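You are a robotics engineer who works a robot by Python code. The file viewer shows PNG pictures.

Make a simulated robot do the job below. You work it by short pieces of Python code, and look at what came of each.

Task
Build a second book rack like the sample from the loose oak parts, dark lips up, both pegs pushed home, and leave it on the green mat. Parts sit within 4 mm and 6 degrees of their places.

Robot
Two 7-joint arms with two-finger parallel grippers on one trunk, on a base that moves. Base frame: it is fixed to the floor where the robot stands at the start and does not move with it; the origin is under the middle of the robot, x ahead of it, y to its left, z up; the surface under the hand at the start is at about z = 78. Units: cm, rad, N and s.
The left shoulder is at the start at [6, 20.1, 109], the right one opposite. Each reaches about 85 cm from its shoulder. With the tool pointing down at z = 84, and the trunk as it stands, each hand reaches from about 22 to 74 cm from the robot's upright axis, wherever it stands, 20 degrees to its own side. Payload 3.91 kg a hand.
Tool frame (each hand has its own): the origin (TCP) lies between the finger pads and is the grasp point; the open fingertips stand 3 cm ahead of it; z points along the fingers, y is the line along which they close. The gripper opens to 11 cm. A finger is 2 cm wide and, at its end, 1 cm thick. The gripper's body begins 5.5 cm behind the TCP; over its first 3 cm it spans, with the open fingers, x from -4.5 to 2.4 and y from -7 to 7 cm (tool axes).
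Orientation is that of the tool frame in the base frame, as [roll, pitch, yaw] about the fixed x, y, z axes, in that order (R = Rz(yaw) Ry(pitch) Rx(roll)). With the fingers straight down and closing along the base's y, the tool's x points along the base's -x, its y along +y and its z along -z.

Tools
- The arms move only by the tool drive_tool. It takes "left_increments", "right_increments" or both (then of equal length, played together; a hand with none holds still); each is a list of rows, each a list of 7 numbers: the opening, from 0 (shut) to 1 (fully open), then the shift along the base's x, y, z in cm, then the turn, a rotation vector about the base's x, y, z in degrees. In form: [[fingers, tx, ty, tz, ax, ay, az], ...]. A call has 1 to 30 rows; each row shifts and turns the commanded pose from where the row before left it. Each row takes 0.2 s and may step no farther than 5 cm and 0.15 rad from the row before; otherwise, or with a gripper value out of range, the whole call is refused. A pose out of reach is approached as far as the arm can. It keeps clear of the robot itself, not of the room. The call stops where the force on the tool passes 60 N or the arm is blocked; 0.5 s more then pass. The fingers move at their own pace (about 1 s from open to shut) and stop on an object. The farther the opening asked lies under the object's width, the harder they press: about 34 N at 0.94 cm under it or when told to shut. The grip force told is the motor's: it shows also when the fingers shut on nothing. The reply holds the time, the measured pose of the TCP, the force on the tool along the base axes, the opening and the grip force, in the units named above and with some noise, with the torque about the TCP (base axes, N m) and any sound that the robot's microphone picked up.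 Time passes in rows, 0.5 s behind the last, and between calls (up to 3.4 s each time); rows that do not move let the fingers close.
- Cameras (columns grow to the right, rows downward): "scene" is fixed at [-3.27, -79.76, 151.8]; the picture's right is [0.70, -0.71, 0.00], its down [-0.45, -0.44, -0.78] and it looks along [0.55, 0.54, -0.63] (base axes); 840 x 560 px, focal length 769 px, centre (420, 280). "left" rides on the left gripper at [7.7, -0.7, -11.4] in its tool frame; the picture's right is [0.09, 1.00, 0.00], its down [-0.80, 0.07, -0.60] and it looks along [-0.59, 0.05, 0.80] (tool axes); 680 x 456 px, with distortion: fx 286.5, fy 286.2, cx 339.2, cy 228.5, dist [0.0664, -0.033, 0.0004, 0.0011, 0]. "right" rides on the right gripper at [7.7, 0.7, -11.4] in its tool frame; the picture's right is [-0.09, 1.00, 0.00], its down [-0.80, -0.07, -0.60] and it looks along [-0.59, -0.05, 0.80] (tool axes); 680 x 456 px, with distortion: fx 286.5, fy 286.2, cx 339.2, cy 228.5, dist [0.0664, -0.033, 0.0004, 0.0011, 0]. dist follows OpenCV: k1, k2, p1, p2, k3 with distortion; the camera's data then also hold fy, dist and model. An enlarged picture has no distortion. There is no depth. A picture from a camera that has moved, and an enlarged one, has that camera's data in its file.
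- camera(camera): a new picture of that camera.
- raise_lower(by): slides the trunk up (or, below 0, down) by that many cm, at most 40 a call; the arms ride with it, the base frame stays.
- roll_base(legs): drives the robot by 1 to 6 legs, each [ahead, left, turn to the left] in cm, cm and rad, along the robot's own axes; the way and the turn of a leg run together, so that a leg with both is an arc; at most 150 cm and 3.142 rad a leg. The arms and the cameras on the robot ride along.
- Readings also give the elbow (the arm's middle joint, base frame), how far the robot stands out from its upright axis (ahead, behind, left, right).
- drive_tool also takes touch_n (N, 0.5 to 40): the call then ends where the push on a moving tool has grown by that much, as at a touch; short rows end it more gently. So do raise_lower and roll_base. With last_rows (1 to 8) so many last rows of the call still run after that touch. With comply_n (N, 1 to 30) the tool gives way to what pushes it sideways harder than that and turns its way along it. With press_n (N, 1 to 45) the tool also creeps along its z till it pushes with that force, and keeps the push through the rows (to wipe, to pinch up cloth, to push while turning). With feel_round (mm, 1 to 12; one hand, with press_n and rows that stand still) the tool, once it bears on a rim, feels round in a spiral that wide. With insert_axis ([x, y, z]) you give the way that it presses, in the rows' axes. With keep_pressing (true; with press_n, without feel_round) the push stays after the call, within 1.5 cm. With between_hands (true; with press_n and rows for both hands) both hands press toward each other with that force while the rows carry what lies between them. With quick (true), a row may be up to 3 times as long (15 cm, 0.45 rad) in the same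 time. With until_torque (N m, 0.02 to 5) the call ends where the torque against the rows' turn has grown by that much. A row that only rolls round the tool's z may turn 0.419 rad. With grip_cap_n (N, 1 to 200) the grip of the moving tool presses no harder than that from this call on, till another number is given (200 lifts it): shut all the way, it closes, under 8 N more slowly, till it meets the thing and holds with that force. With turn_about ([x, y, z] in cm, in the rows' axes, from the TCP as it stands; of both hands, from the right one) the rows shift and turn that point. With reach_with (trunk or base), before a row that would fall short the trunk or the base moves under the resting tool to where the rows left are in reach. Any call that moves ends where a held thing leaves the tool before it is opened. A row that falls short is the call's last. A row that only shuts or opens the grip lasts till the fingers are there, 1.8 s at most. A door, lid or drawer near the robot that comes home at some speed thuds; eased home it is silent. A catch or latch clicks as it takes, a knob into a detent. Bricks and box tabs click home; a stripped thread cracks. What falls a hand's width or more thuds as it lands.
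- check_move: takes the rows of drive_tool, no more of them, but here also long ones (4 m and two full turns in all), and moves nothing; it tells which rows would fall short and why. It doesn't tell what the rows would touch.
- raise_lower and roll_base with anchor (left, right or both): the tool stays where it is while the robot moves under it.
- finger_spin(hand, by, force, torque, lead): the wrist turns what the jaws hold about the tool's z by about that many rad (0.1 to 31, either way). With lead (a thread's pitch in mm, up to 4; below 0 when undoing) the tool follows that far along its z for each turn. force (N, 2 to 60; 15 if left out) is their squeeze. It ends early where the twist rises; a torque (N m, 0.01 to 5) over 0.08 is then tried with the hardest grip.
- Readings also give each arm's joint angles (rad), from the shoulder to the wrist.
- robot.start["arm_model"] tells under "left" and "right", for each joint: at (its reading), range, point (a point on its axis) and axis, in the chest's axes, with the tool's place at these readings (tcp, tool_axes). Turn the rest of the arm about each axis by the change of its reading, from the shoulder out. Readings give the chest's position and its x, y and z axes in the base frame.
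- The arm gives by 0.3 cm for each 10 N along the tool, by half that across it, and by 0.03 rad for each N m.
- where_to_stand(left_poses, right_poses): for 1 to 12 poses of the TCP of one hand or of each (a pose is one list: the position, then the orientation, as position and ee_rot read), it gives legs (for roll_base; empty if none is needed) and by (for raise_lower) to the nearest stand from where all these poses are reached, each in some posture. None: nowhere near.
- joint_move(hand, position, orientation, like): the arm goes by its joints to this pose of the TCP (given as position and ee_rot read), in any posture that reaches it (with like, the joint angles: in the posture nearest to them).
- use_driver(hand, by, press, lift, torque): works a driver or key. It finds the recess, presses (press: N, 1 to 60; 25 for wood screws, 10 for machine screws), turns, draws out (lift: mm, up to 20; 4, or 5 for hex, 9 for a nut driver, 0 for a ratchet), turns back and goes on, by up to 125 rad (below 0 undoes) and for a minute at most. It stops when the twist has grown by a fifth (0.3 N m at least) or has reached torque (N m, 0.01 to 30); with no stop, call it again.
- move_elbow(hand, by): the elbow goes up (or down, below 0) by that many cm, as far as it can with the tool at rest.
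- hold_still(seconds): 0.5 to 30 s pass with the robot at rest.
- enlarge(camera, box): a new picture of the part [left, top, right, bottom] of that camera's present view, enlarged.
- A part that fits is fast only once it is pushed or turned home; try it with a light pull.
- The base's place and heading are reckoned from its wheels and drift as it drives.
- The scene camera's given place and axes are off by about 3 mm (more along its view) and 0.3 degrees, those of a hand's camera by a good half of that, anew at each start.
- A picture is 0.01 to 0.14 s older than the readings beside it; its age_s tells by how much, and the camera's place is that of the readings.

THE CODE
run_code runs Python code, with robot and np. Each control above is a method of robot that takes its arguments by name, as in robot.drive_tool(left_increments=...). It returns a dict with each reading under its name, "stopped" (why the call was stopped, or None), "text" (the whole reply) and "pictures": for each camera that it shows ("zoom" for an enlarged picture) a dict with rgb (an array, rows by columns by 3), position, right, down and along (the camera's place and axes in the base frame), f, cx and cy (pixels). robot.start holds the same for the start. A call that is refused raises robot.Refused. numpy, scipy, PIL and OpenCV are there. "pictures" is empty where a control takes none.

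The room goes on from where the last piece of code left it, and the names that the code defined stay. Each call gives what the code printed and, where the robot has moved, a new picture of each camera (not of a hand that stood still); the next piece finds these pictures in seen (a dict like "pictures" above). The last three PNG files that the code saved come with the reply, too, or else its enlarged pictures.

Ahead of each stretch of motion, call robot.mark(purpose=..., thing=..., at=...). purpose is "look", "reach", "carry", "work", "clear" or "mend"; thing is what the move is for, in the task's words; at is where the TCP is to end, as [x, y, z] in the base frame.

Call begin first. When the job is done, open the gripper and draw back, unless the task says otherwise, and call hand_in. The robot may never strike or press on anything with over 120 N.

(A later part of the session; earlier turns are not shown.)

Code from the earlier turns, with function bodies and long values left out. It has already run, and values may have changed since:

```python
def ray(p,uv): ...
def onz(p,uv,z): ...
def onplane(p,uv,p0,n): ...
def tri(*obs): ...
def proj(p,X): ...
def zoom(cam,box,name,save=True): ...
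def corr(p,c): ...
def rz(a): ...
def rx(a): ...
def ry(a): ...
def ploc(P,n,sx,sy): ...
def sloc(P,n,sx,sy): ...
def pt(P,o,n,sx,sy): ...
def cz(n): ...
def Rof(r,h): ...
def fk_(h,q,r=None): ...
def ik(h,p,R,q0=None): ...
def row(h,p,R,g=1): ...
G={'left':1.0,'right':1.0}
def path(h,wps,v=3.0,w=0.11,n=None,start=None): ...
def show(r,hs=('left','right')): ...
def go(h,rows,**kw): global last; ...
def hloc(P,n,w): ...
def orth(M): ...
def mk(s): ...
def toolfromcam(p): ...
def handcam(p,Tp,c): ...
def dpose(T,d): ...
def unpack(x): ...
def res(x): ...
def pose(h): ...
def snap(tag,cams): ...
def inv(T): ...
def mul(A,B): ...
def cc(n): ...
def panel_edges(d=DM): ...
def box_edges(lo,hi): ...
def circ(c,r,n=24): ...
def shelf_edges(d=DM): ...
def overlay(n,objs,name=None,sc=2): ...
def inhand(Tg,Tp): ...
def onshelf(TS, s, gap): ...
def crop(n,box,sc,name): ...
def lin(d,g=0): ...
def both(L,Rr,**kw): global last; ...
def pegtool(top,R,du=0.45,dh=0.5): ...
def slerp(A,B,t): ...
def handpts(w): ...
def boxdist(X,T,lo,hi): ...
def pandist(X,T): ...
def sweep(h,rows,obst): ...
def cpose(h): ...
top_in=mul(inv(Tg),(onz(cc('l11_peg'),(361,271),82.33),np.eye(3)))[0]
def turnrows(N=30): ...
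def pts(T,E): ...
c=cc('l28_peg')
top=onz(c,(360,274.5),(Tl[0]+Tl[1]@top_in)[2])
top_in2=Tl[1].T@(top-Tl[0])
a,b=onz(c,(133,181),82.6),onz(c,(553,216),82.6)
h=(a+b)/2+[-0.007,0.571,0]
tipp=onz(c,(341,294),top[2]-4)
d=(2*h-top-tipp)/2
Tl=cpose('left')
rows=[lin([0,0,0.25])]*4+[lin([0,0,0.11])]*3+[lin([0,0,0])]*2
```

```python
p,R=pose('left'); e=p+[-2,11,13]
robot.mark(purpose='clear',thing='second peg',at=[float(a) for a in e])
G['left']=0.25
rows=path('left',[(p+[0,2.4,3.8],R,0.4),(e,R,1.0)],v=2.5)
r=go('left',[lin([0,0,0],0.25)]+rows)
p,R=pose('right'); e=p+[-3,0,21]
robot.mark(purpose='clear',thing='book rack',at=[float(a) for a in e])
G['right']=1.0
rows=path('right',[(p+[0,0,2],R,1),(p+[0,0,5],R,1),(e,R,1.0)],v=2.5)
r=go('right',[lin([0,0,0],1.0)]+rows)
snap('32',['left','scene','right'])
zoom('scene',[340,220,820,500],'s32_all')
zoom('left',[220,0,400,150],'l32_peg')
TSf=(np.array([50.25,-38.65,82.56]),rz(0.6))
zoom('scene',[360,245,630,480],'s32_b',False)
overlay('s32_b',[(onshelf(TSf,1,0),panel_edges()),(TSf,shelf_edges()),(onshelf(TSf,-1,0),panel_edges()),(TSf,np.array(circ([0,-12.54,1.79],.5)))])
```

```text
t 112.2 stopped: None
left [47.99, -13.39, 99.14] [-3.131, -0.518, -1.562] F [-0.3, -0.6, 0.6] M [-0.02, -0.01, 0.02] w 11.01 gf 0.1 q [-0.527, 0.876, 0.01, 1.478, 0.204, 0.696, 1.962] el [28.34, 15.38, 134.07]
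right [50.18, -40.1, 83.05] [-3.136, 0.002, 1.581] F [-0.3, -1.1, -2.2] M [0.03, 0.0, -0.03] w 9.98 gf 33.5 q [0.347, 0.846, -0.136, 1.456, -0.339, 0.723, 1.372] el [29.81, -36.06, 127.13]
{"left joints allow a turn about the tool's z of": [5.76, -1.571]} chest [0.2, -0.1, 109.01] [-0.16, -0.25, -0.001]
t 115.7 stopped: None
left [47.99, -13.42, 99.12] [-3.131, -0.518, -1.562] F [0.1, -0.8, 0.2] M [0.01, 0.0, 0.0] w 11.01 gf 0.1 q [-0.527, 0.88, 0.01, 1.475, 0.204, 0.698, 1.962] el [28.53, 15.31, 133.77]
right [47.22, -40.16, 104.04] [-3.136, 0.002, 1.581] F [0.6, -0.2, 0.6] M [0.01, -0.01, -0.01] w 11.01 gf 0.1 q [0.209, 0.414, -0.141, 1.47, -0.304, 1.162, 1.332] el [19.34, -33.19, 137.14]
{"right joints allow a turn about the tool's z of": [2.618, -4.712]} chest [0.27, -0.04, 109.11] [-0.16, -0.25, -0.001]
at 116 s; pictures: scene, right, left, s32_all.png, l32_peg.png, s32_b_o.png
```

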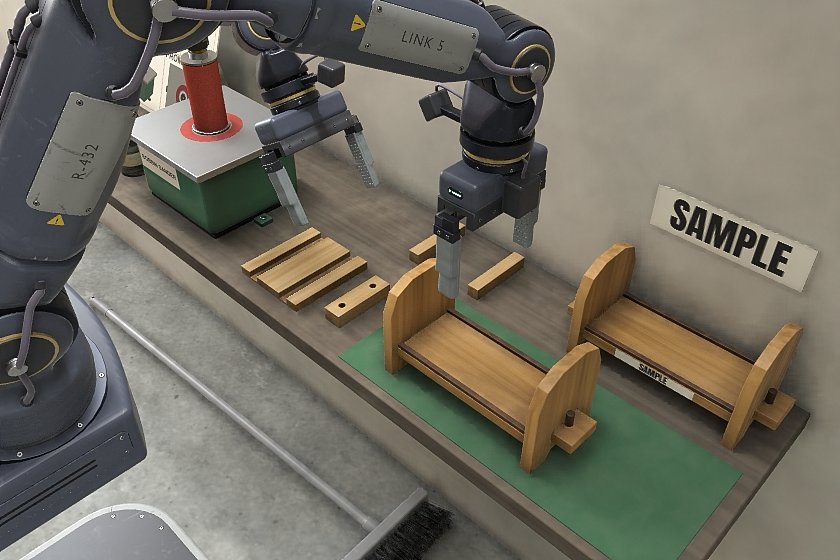

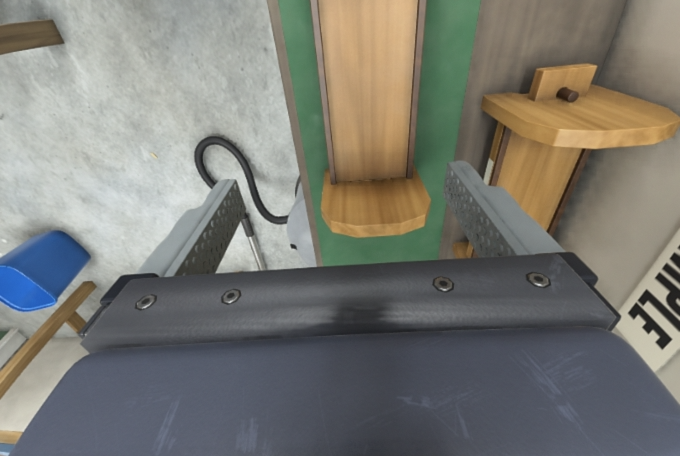

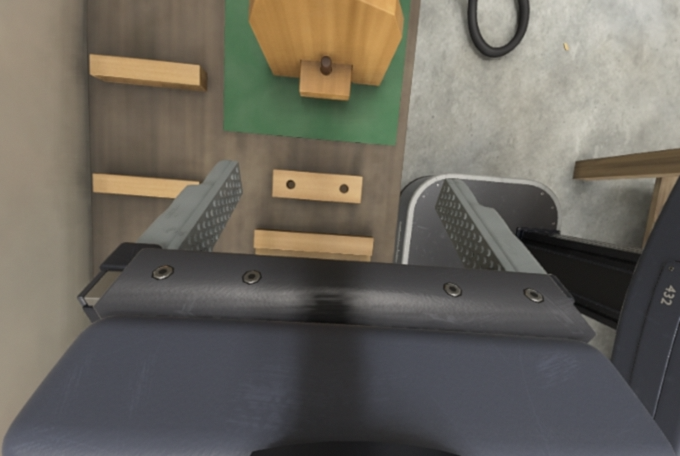

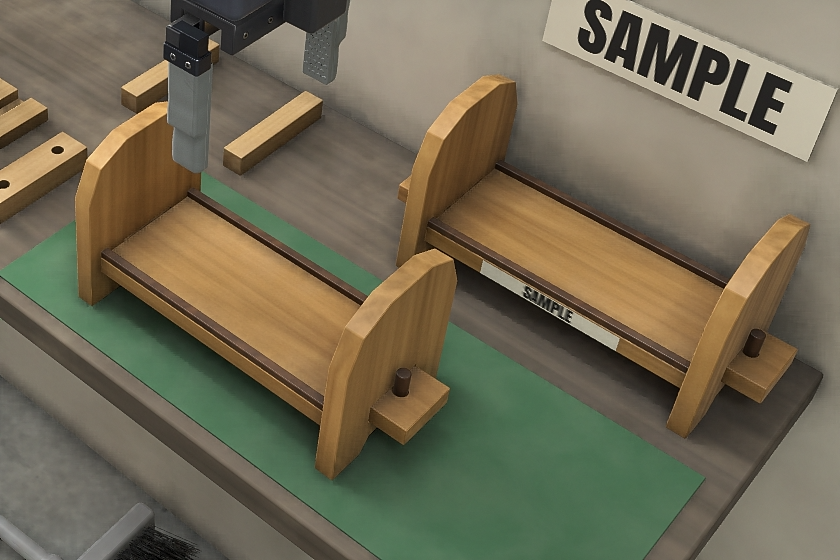

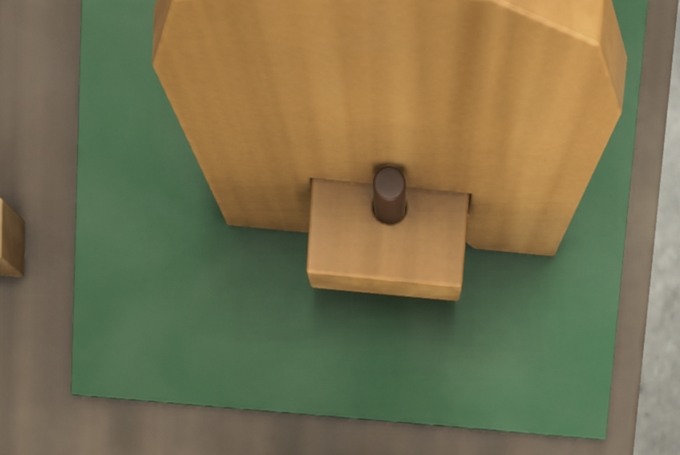

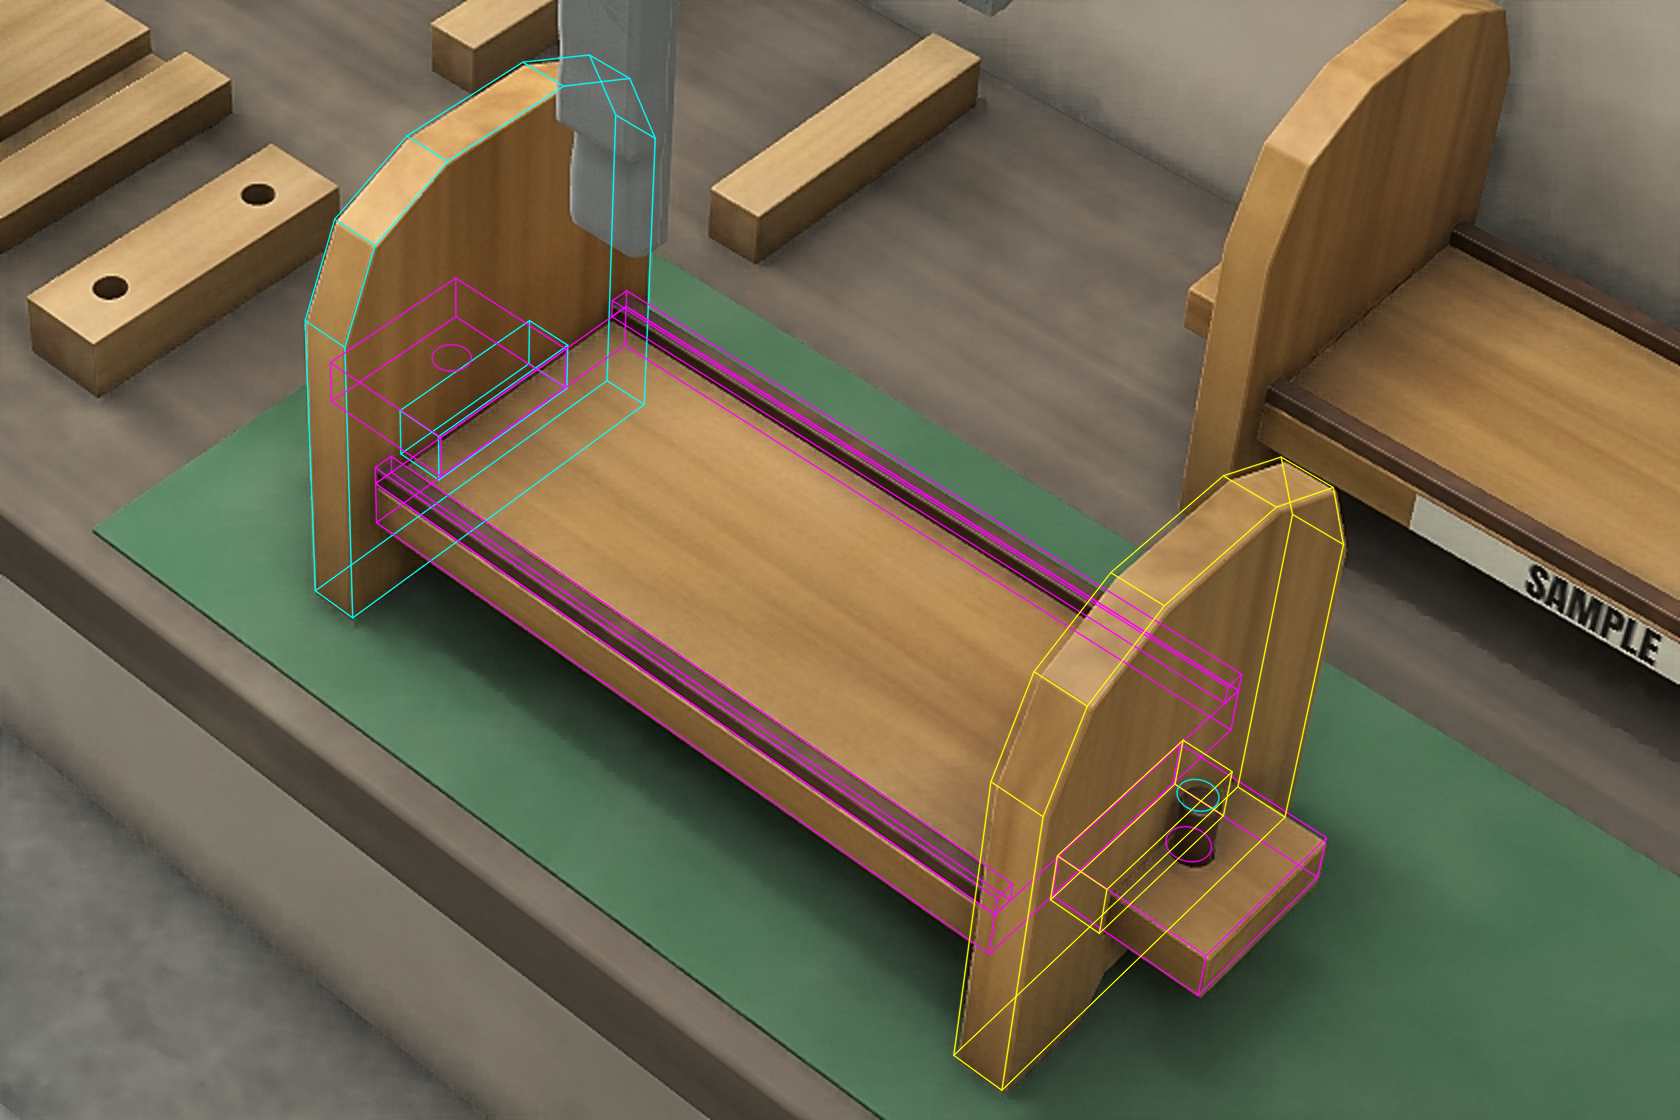

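```python
c=cc('l32_peg'); hh=onz(c,(390,207),82.5); print(hh, onplane(c,(390,182.5),hh,[0,1,0])-hh)
```

```text
[ 50.024 -26.43   82.5  ] [-0.017  0.     1.749]
at 116 s; pictures: none, as the robot has not moved
```

Request:
hand_in()

```text
Handed in.
```

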